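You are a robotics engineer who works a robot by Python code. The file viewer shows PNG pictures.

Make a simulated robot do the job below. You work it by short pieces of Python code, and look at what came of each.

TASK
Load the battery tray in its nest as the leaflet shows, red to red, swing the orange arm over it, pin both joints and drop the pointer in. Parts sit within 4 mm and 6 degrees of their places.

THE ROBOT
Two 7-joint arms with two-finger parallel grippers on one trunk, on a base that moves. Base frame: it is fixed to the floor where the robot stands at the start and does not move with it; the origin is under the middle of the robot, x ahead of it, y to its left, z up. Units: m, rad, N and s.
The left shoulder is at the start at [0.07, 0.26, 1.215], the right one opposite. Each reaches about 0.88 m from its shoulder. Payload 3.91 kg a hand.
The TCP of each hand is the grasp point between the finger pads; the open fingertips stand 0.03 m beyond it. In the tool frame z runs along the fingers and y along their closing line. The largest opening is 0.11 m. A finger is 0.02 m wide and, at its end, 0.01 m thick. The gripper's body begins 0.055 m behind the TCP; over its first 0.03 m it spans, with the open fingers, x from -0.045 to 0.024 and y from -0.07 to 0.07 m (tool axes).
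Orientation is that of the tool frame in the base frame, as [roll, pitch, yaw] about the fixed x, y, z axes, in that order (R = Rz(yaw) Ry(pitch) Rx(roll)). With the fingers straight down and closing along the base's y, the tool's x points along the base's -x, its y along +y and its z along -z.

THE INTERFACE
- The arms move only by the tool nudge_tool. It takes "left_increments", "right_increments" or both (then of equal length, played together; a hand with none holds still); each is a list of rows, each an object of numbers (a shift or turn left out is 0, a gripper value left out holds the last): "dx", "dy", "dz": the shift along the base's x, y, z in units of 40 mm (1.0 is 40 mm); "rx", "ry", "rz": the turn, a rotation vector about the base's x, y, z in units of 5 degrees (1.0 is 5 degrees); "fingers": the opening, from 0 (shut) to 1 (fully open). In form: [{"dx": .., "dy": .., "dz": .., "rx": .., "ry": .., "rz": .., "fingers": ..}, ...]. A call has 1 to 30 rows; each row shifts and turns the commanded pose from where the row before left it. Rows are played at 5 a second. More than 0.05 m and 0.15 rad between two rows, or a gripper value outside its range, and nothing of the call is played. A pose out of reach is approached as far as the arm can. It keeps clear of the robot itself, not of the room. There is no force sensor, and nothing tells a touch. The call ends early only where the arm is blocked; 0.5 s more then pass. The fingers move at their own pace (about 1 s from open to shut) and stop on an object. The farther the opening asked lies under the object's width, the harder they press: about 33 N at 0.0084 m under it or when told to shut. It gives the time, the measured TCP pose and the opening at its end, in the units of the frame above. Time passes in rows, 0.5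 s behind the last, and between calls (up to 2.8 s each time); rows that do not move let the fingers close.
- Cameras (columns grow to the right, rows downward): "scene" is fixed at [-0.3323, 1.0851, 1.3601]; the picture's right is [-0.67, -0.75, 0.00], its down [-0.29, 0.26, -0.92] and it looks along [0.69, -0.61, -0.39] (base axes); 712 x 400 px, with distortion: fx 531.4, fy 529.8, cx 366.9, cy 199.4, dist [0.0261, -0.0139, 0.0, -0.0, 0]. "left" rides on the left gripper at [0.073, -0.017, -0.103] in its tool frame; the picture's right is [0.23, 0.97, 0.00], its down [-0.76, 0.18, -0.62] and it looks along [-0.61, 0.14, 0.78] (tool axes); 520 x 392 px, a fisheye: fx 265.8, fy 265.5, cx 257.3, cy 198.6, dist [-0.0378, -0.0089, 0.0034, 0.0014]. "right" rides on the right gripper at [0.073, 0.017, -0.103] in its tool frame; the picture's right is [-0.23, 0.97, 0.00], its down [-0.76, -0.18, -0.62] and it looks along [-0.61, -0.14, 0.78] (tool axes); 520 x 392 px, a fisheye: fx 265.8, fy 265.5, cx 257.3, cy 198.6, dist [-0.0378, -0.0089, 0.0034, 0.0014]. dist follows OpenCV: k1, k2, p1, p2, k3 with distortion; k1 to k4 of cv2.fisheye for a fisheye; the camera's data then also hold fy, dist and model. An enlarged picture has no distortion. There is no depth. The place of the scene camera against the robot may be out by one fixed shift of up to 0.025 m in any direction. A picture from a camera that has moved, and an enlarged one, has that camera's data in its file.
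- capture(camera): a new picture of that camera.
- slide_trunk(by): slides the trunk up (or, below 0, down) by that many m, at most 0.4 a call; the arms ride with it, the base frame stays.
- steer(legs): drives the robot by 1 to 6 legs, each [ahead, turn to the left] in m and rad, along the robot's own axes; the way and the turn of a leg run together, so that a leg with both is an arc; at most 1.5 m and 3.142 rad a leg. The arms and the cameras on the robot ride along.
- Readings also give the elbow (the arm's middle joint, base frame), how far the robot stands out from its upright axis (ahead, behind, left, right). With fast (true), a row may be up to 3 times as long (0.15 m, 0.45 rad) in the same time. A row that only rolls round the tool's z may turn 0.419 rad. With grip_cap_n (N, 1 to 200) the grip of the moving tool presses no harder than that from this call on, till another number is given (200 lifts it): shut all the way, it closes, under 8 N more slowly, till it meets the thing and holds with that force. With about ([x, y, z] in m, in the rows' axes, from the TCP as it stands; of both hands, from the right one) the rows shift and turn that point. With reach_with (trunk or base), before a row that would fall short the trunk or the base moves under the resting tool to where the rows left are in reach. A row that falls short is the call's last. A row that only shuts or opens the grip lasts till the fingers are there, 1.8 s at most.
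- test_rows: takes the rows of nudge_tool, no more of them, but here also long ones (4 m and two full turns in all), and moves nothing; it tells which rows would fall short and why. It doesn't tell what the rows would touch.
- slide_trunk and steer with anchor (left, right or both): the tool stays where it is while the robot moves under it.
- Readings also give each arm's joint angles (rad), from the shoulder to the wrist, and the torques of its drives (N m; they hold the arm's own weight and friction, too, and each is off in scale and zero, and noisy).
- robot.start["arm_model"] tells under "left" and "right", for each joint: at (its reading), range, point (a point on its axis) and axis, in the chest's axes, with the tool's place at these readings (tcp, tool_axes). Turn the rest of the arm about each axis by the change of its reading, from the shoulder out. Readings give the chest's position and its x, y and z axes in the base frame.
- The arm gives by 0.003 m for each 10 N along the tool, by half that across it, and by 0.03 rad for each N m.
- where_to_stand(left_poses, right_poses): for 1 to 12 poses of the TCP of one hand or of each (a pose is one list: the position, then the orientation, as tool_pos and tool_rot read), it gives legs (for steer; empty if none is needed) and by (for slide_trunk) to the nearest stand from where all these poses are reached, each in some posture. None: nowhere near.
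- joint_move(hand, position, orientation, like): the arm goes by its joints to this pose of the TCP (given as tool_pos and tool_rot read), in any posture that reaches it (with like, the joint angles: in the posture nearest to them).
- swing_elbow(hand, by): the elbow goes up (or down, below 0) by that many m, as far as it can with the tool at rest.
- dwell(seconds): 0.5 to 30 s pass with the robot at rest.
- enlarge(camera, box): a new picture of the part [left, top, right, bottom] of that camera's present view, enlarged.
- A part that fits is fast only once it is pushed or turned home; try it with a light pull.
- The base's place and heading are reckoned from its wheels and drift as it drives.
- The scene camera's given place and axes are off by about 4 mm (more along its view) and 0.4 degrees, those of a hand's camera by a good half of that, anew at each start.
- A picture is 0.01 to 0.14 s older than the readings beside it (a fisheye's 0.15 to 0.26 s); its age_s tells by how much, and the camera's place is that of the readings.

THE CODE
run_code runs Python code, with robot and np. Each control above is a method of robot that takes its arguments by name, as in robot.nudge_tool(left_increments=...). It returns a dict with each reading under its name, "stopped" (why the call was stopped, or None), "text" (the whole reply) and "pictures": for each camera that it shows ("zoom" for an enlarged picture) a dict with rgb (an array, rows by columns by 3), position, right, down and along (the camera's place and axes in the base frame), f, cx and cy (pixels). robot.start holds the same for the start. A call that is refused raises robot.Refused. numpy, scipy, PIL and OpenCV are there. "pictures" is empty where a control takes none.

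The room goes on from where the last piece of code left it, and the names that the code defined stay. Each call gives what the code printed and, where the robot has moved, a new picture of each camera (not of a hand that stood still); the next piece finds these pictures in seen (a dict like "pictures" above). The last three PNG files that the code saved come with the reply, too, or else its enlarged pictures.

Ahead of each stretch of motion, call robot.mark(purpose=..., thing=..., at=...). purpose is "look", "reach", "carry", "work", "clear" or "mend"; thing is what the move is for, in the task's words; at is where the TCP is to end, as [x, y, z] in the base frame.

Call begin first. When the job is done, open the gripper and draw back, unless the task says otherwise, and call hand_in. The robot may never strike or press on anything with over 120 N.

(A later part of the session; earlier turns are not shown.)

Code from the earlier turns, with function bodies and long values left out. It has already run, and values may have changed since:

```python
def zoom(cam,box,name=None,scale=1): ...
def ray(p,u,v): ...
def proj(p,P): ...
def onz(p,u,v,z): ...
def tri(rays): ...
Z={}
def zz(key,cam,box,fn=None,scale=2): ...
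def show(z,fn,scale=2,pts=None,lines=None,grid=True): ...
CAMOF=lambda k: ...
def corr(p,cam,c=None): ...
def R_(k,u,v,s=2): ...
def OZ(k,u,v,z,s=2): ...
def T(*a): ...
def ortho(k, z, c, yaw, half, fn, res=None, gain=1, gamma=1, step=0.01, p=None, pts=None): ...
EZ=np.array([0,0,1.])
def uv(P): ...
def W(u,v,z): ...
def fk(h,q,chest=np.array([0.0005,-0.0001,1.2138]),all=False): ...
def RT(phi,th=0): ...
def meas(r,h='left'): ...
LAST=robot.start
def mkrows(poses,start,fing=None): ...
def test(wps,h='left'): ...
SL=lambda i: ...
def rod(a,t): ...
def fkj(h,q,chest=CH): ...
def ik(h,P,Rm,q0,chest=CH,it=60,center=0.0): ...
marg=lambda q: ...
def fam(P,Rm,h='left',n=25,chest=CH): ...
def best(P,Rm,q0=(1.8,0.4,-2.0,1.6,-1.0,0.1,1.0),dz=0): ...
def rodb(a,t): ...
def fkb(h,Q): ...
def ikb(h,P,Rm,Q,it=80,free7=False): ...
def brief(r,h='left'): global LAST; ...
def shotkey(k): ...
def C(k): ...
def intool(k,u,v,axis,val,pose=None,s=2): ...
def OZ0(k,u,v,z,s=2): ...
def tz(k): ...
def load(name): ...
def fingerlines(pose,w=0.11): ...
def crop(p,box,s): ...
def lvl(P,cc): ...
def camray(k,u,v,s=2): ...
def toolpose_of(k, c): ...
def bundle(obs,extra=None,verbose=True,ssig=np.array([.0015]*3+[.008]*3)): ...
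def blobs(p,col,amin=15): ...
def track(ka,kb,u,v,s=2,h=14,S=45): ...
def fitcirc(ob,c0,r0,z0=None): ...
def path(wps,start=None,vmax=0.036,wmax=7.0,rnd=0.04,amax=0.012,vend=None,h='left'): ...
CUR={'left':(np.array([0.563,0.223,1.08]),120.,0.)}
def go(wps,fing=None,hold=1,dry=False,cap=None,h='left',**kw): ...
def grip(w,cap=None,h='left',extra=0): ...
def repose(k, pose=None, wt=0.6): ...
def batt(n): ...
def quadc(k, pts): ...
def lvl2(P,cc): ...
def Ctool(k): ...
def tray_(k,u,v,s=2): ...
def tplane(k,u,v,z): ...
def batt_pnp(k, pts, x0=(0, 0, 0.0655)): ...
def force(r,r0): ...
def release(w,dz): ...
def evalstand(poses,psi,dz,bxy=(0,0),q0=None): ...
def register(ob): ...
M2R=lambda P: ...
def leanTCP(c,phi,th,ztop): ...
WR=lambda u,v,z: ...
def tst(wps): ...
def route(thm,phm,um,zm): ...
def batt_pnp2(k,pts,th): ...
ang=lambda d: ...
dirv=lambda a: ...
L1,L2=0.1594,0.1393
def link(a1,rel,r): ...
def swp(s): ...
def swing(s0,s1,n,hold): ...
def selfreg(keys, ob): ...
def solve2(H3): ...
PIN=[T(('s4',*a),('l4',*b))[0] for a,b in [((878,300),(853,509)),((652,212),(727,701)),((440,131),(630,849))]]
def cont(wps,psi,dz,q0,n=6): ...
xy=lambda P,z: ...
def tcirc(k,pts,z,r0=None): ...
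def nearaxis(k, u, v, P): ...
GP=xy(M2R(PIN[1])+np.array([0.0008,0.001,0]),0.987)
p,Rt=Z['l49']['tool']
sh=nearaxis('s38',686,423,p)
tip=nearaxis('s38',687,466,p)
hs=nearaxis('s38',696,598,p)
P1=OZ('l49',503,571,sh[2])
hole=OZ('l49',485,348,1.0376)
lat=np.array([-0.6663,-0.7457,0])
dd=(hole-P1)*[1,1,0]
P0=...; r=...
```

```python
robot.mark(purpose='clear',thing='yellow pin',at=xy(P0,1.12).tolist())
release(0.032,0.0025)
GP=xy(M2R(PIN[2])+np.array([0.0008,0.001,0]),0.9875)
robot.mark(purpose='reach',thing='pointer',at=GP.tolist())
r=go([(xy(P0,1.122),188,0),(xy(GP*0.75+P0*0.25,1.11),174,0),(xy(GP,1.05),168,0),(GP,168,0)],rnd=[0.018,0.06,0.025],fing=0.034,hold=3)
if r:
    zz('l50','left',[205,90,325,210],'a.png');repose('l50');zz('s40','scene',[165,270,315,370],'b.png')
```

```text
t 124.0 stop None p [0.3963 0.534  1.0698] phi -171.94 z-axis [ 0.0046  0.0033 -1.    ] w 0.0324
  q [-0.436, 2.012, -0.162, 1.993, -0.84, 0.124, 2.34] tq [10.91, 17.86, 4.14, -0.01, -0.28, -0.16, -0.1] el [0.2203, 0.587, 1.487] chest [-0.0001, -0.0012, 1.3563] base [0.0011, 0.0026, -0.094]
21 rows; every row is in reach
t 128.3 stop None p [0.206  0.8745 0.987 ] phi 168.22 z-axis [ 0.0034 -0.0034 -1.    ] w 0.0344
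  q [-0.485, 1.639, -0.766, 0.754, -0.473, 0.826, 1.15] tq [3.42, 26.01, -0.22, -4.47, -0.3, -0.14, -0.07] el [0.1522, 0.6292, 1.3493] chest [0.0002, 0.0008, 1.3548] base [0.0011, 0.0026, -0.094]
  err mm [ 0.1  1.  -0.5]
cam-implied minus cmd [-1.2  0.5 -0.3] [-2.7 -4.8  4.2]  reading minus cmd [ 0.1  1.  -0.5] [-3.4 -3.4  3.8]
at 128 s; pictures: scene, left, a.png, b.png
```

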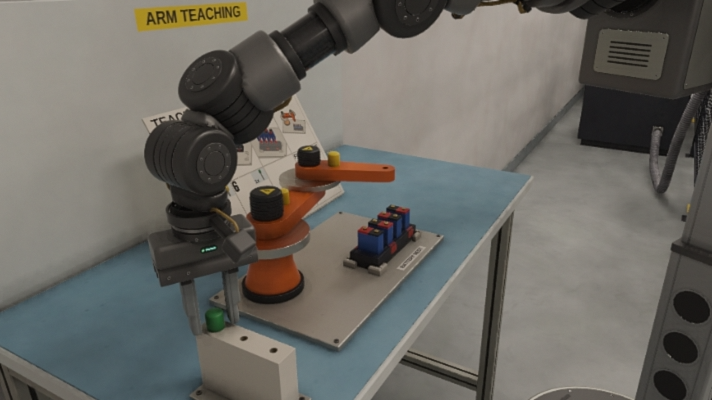

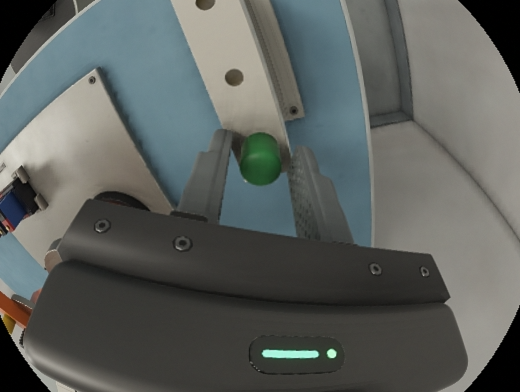

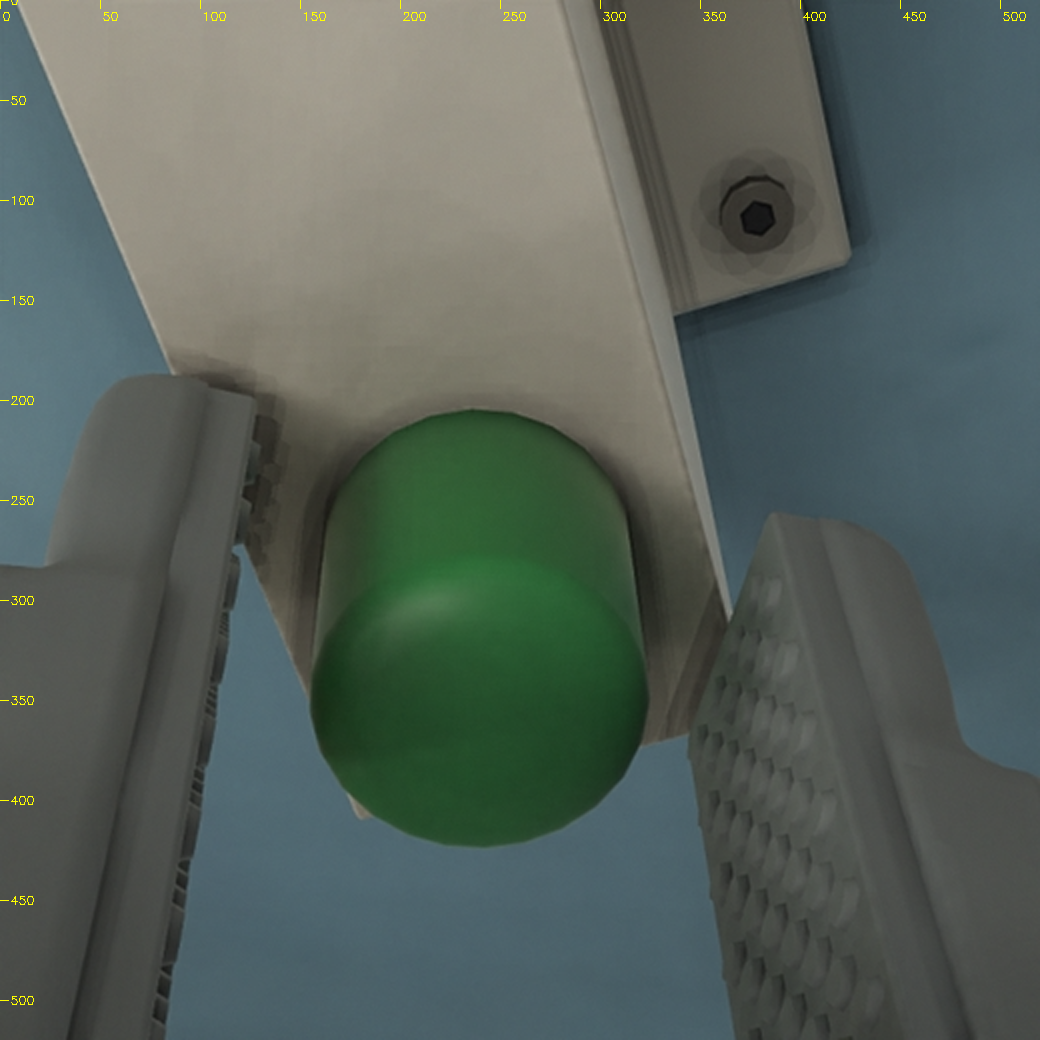

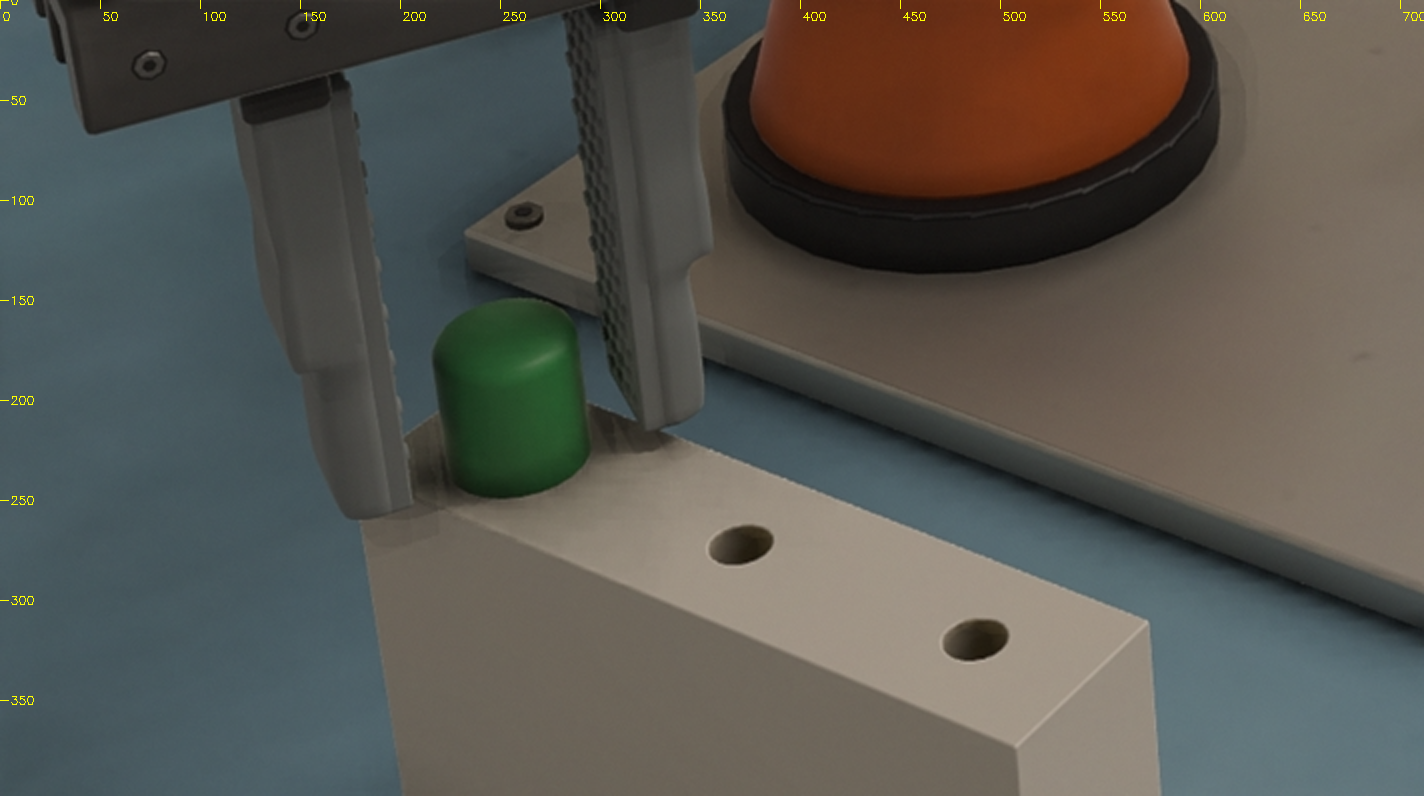

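```python
r=grip(0.0,cap=20)
if 0.014<r['left_grip_width']<0.024:
    H3r=xy(P0,0)+(L2-0.0456)*dirv(219.45)
    robot.mark(purpose='carry',thing='pointer',at=xy(H3r,1.071).tolist())
    r=go([(xy(GP,1.125),168,0),(xy(GP*0.55+H3r*0.45,1.19),168,0),(xy(H3r,1.19),168,0),(xy(H3r,1.172),168,0)],rnd=[0.035,0.08,0.017],hold=3)
    if r:
        zz('l51','left',[232,75,292,135]);repose('l51');z=dict(Z['l51']);z['rgb']=np.clip((z['rgb']/255.*1.5)**0.9*255,0,255).astype(np.uint8);show(z,'a.png')
        zz('s41','scene',[330,95,450,185],'b.png')
```

```text
t 129.6 stop None p [0.2059 0.8748 0.9872] phi 168.22 z-axis [ 0.0034 -0.0034 -1.    ] w 0.0207
  q [-0.517, 1.641, -0.745, 0.75, -0.463, 0.831, 1.159] tq [3.41, 25.84, -0.11, -4.59, -0.26, -0.12, -0.11] el [0.1503, 0.6313, 1.3472] chest [0.0, 0.0006, 1.3548] base [0.0011, 0.0026, -0.094]
  err mm [ 0.   1.3 -0.3]
23 rows; every row is in reach
t 134.3 stop None p [0.324  0.4753 1.1699] phi 168.22 z-axis [ 0.0034 -0.0034 -1.    ] w 0.0207
  q [0.056, 2.168, -0.342, 2.388, -0.953, 0.22, 2.224] tq [6.76, 17.34, 4.13, -0.6, -0.3, -0.07, -0.07] el [0.1424, 0.5698, 1.5617] chest [0.001, 0.0013, 1.3549] base [0.0011, 0.0026, -0.094]
  err mm [ 0.4  1.8 -2.1]
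cam-implied minus cmd [ 0.8 -0.7 -0.6] [-3.1 -4.3  4.2]  reading minus cmd [ 0.4  1.8 -2.1] [-3.4 -3.4  3.8]
at 134 s; pictures: scene, left, a.png, b.png
```

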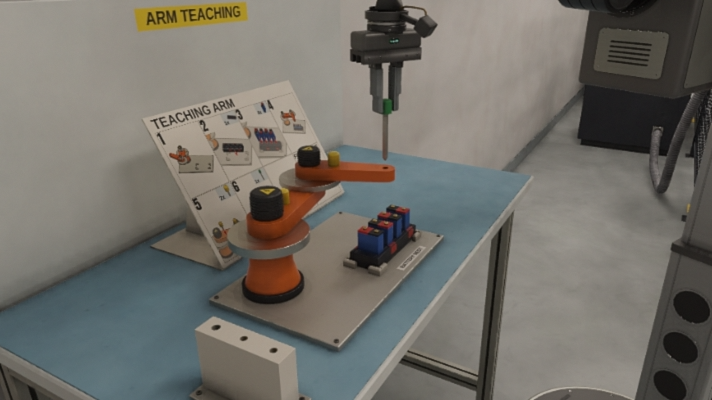

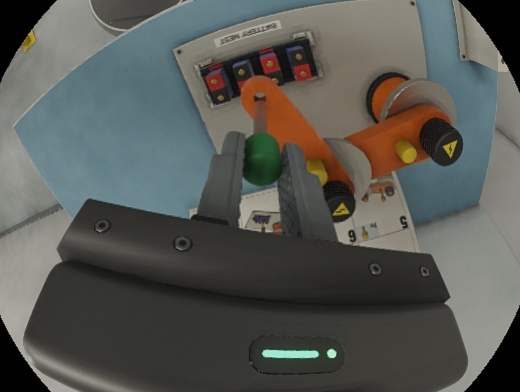

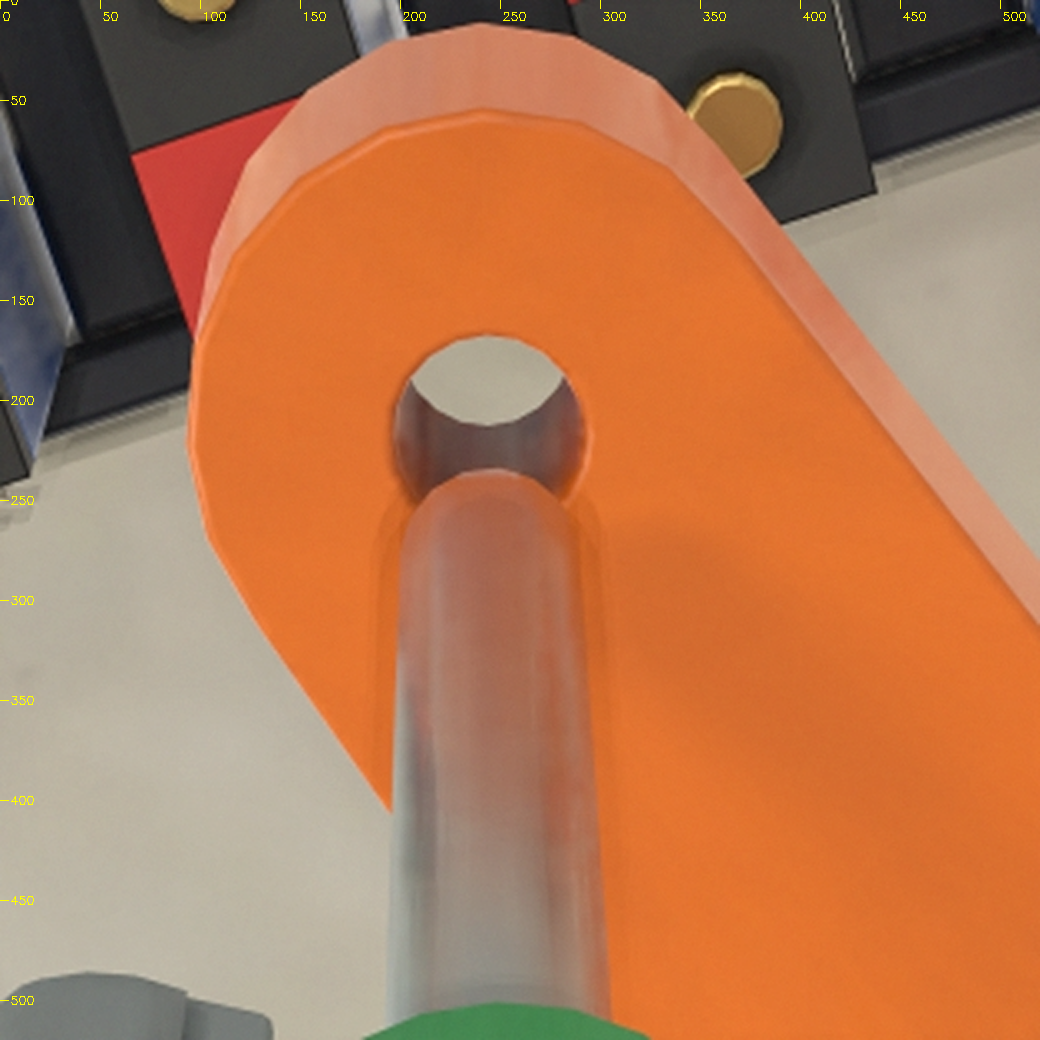

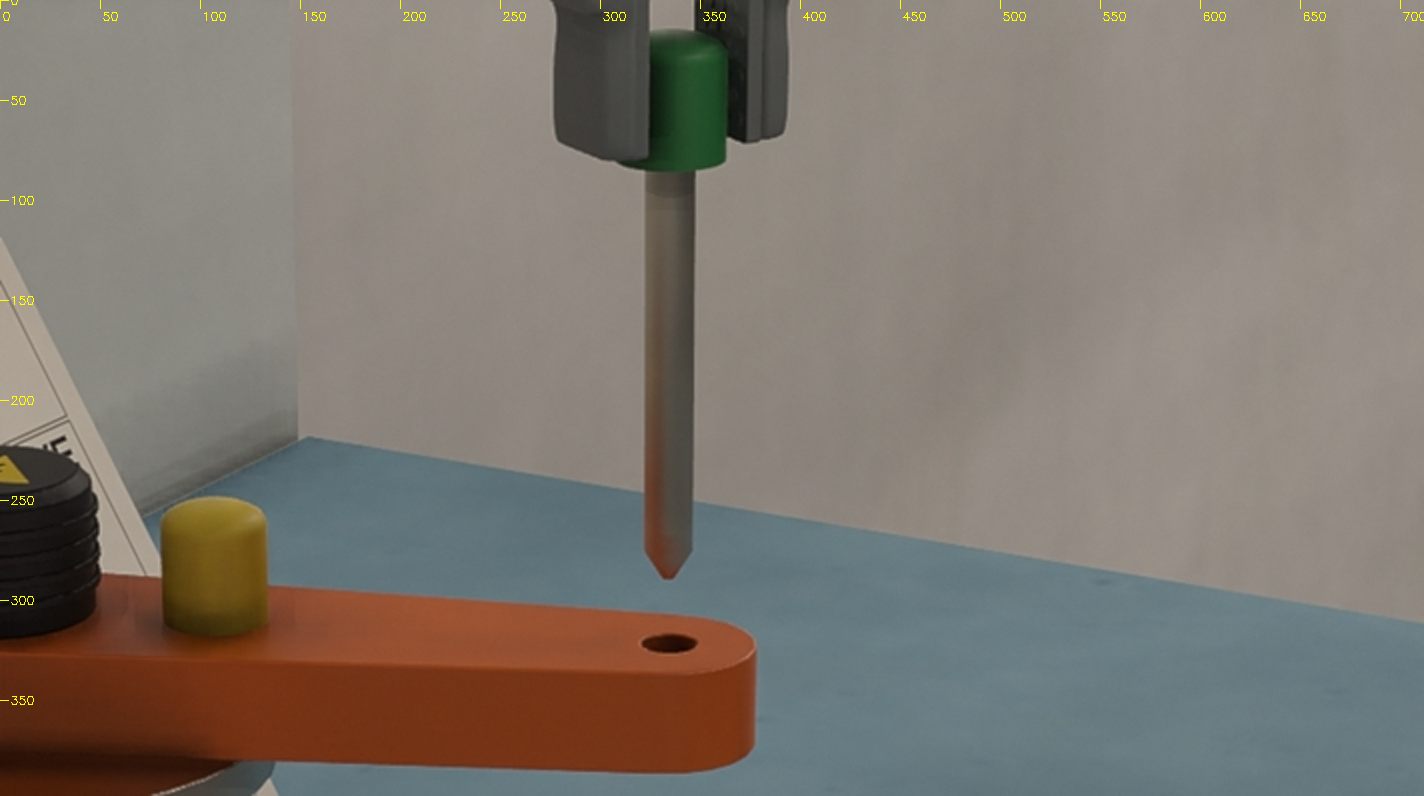

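```python
p,Rt=Z['l51']['tool']
sh=nearaxis('s41',668,548,p);tip=nearaxis('s41',668,578,p);hs=nearaxis('s41',669,643,p);hb=nearaxis('s41',670,160,p);print(sh,tip,hs,hb,p)
P1=OZ('l51',490,557,sh[2]);hole=OZ('l51',491,430,1.0376);print('shaft end',P1,'hole',hole)
print('scene sideways mm',(hs-tip)@lat*1000,'hand',(hole-P1)@lat*1000)
dd=(hole-P1)*[1,1,0];print('correction',dd)
if np.abs(dd).max()<0.002:
    r0=LAST;P0=CUR['left'][0]+dd;ZS=1.0376+0.0335
    r=go([(P0-EZ*0.008,168,0),(xy(P0,ZS-0.002),168,0)],rnd=0.003,vend=(0.1,0.009),hold=2);force(r,r0)
    zz('s42','scene',[310,130,450,240],'b.png')
```

```text
[0.3238 0.4737 1.0578] [0.3237 0.4736 1.0515] [0.3235 0.4734 1.0375] [0.3241 0.474  1.1374] [0.3238 0.4737 1.1715]
shaft end [0.3229 0.4736 1.0578] hole [0.3222 0.4738 1.0376]
scene sideways mm 0.34719901812830717 hand 0.3482995508087101
correction [-0.0007  0.0002 -0.    ]
15 rows; every row is in reach
t 137.5 stop None p [0.3235 0.4745 1.0706] phi 168.22 z-axis [ 0.0048 -0.0016 -1.    ] w 0.0207
  q [-0.209, 1.95, -0.307, 2.339, -0.932, -0.07, 2.185] tq [6.51, 16.4, 2.89, 0.76, -0.12, -0.2, -0.1] el [0.1835, 0.6004, 1.4772] chest [-0.0003, -0.0011, 1.3548] base [0.0011, 0.0026, -0.094]
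  err mm [0.7 0.8 1.5]
  contact force est [1.8 2.  1.3]
at 137 s; pictures: scene, left, b.png
```

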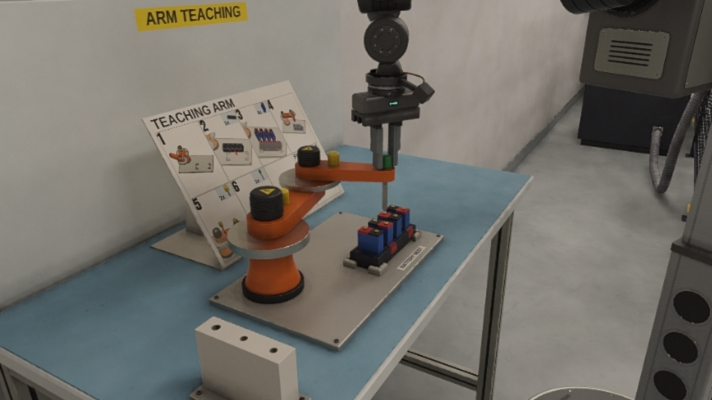

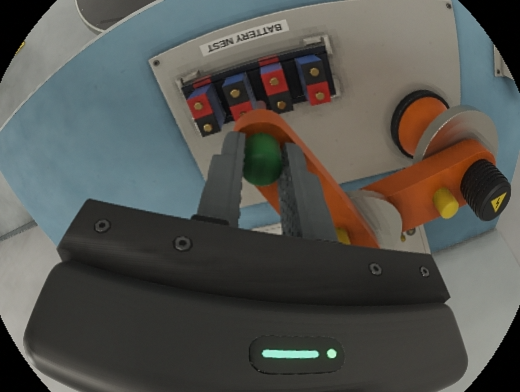

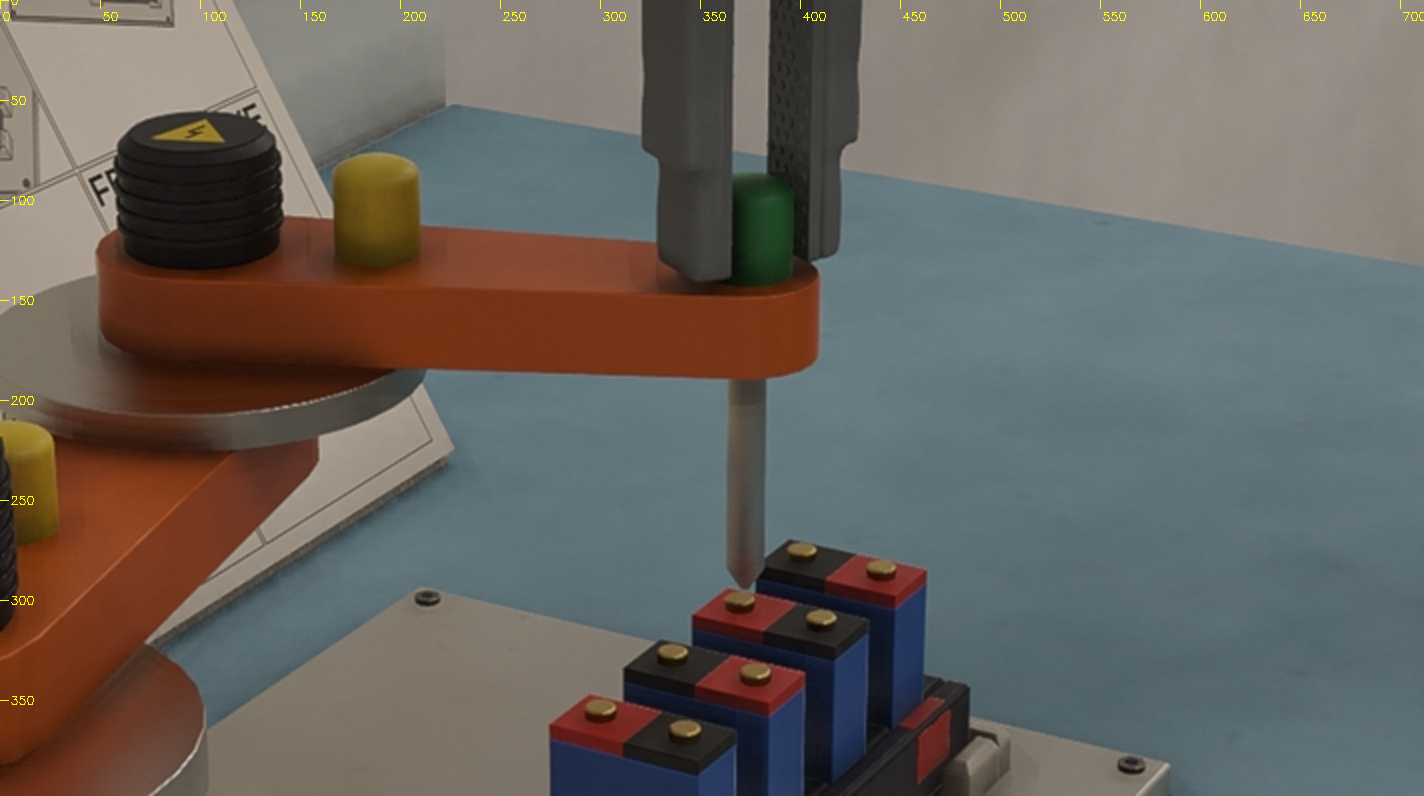

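```python
END=xy(P0+np.array([-0.02,0.05,0]),1.21)
robot.mark(purpose='clear',thing='pointer',at=END.tolist())
release(0.04,0.0015)
r=go([(xy(P0,1.14),168,0),(END,168,0)],rnd=0.03,fing=0.11,hold=3)
zz('s43','scene',[215,135,450,300],'a.png');zz('l52','left',[130,20,440,220],'b.png');repose('l52');zz('s44','scene',[335,195,440,285],'c.png')
```

```text
t 138.4 stop None p [0.3219 0.474  1.0697] phi 168.22 z-axis [ 0.0048 -0.0016 -1.    ] w 0.0396
  q [-0.215, 1.946, -0.304, 2.339, -0.932, -0.075, 2.185] tq [7.89, 18.6, 3.86, 1.59, -0.25, -0.17, -0.08] el [0.1842, 0.6019, 1.4746] chest [0.0001, -0.0007, 1.3546] base [0.0011, 0.0026, -0.094]
12 rows; every row is in reach
t 140.8 stop None p [0.3033 0.5254 1.2095] phi 168.22 z-axis [ 0.0048 -0.0016 -1.    ] w 0.1101
  q [0.267, 2.265, -0.552, 2.292, -0.962, 0.363, 2.005] tq [3.67, 16.81, 4.4, -1.4, -0.27, -0.2, -0.02] el [0.0875, 0.5549, 1.5866] chest [0.0006, 0.0007, 1.3551] base [0.0011, 0.0026, -0.094]
  err mm [ 0.5  1.7 -0.5]
cam-implied minus cmd [ 0.1  0.7 -1.1] [-0.7 -6.2  3.5]  reading minus cmd [ 0.5  1.7 -0.5] [-1.6 -4.8  3.8]
at 141 s; pictures: scene, left, a.png, b.png, c.png
```

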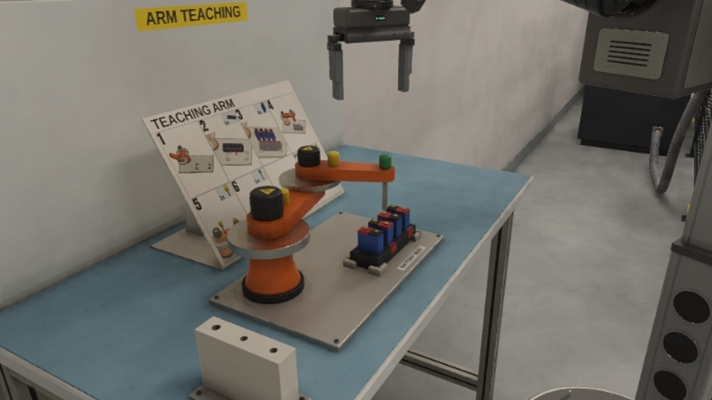

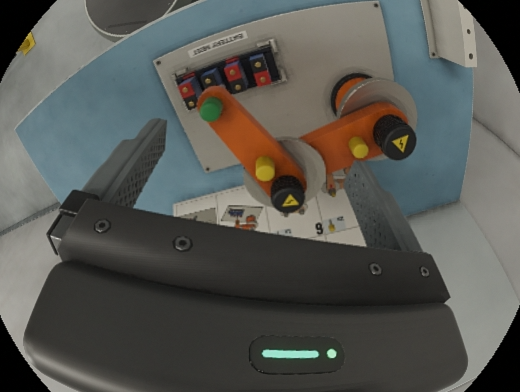

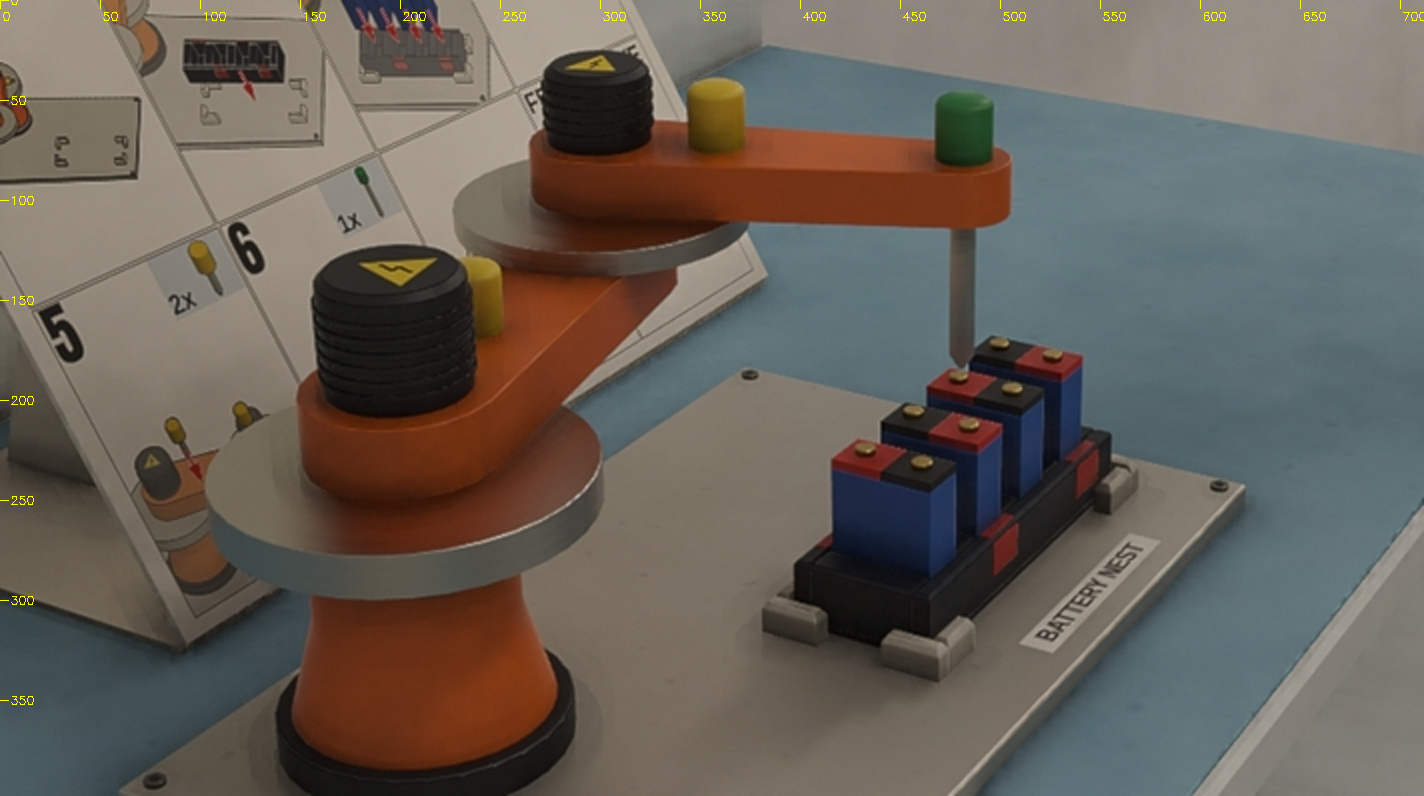

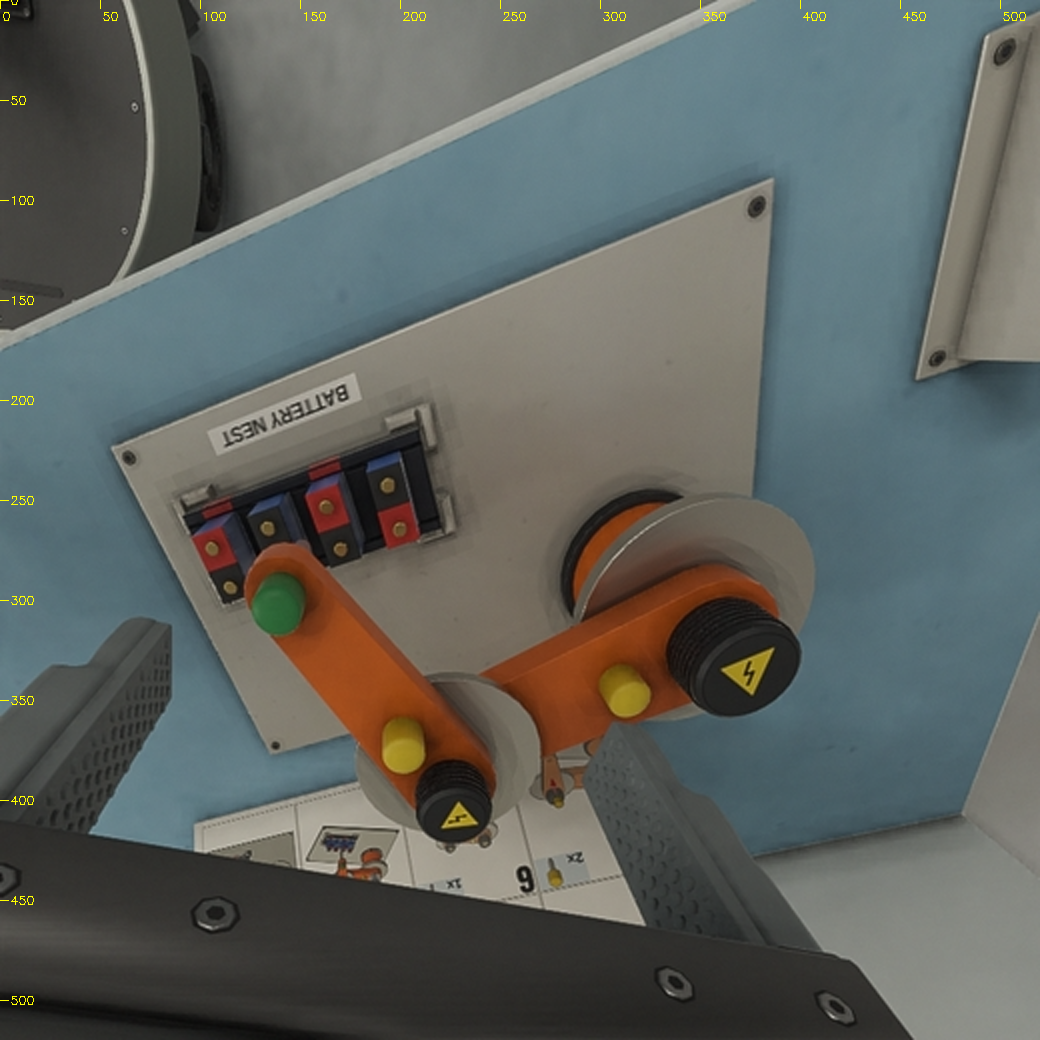

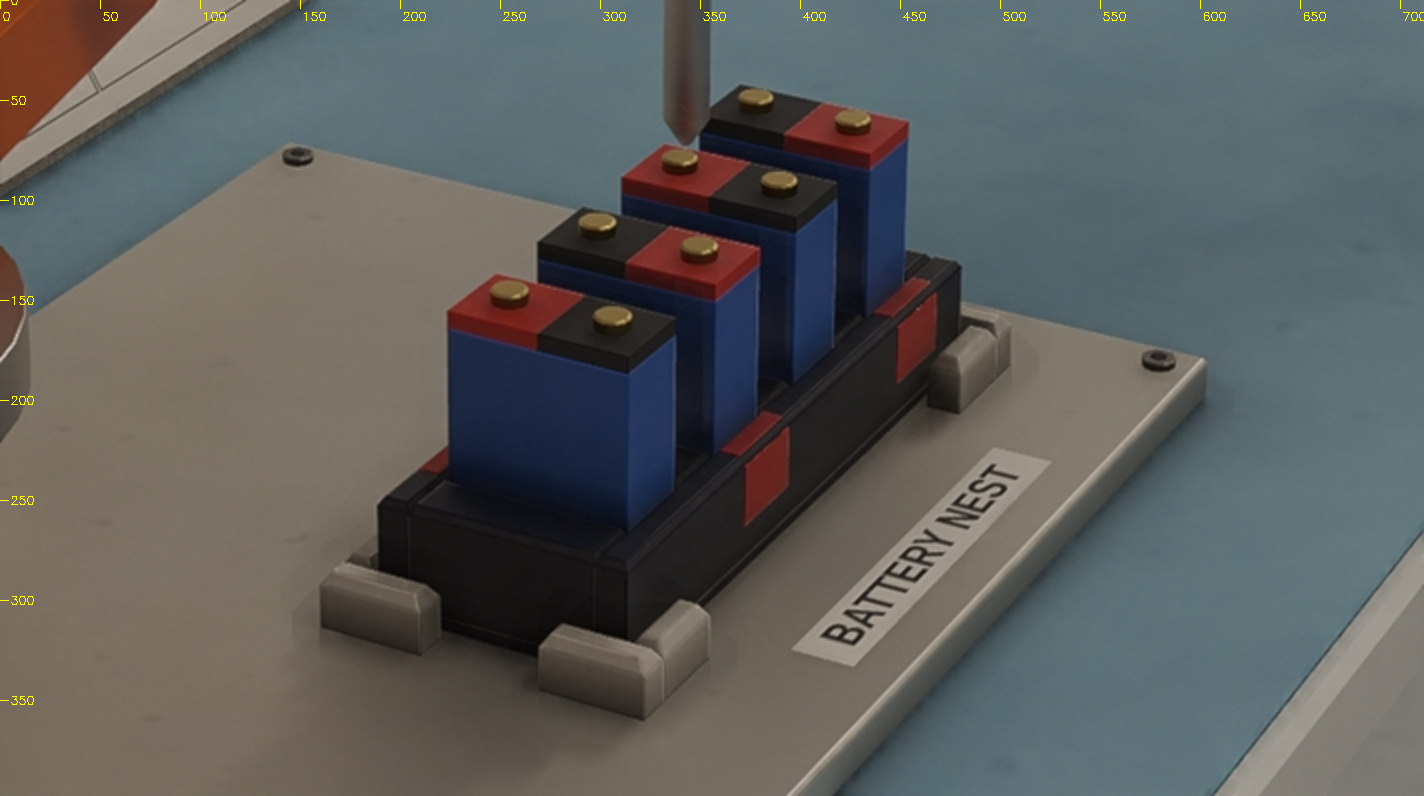

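```python
selfreg(['l52'],[('sNR','l52',128,458),('sFR','l52',275,745),('sNL','l52',757,206),('LNL','l52',355,373),('LFL','l52',361,400),('LNR','l52',207,429),('LFR','l52',217,455)])
for n,a,b in [('1 far',(399,529),(509,292)),('1 near',(388,485),(613,316)),('2 far',(340,549),(597,222)),('2 near',(326,507),(699,246)),('3 near',(267,528),(779,180)),('4 far',(230,587),(756,98)),('4 near',(211,548),(853,119))]:
    P,e=T(('l52',*a),('s44',*b));print(n,np.round(uv(P)*1000,1),e)
for n,a,b,z0 in [('shoulder pin',(627,696),(473,268),1.0039),('elbow pin',(404,753),(716,89),1.0376),('pointer',(277,611),(965,102),1.0376)]:
    P,e=T(('l52',*a),('s43',*b));print(n,np.round(uv(P)*1000,1),'head top over link mm',round((P[2]-z0)*1000,1),e)
print('head top over stand mm',(PIN[0][2]-0.9536)*1000)
```

```text
shot dp [0.4 1.  0. ] dr [-2.2 -2.3  3.2] res [0.66 0.38 0.34 0.44 0.74 0.93 0.07]
1 far [ 11.5  55.1 938.1] [0.07 0.07]
1 near [-12.7  55.7 938.8] [0.08 0.08]
2 far [ 11.5  17.9 938.6] [0.09 0.09]
2 near [-12.6  18.1 938.7] [0.02 0.02]
3 near [-12.5 -19.3 938.7] [0.07 0.07]
4 far [ 11.8 -56.  938.6] [0.05 0.05]
4 near [-12.2 -56.3 938.6] [0.2 0.2]
shoulder pin [ 109.9  154.3 1026. ] head top over link mm 22.1 [0.8 0.8]
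elbow pin [  87.    33.7 1060.5] head top over link mm 22.9 [0.39 0.39]
pointer [  -0.4    1.2 1060.2] head top over link mm 22.6 [0.35 0.35]
head top over stand mm 22.17058016502471
at 141 s; pictures: none, as the robot has not moved
```

Request:
hand_in()

```text
Handed in.
```

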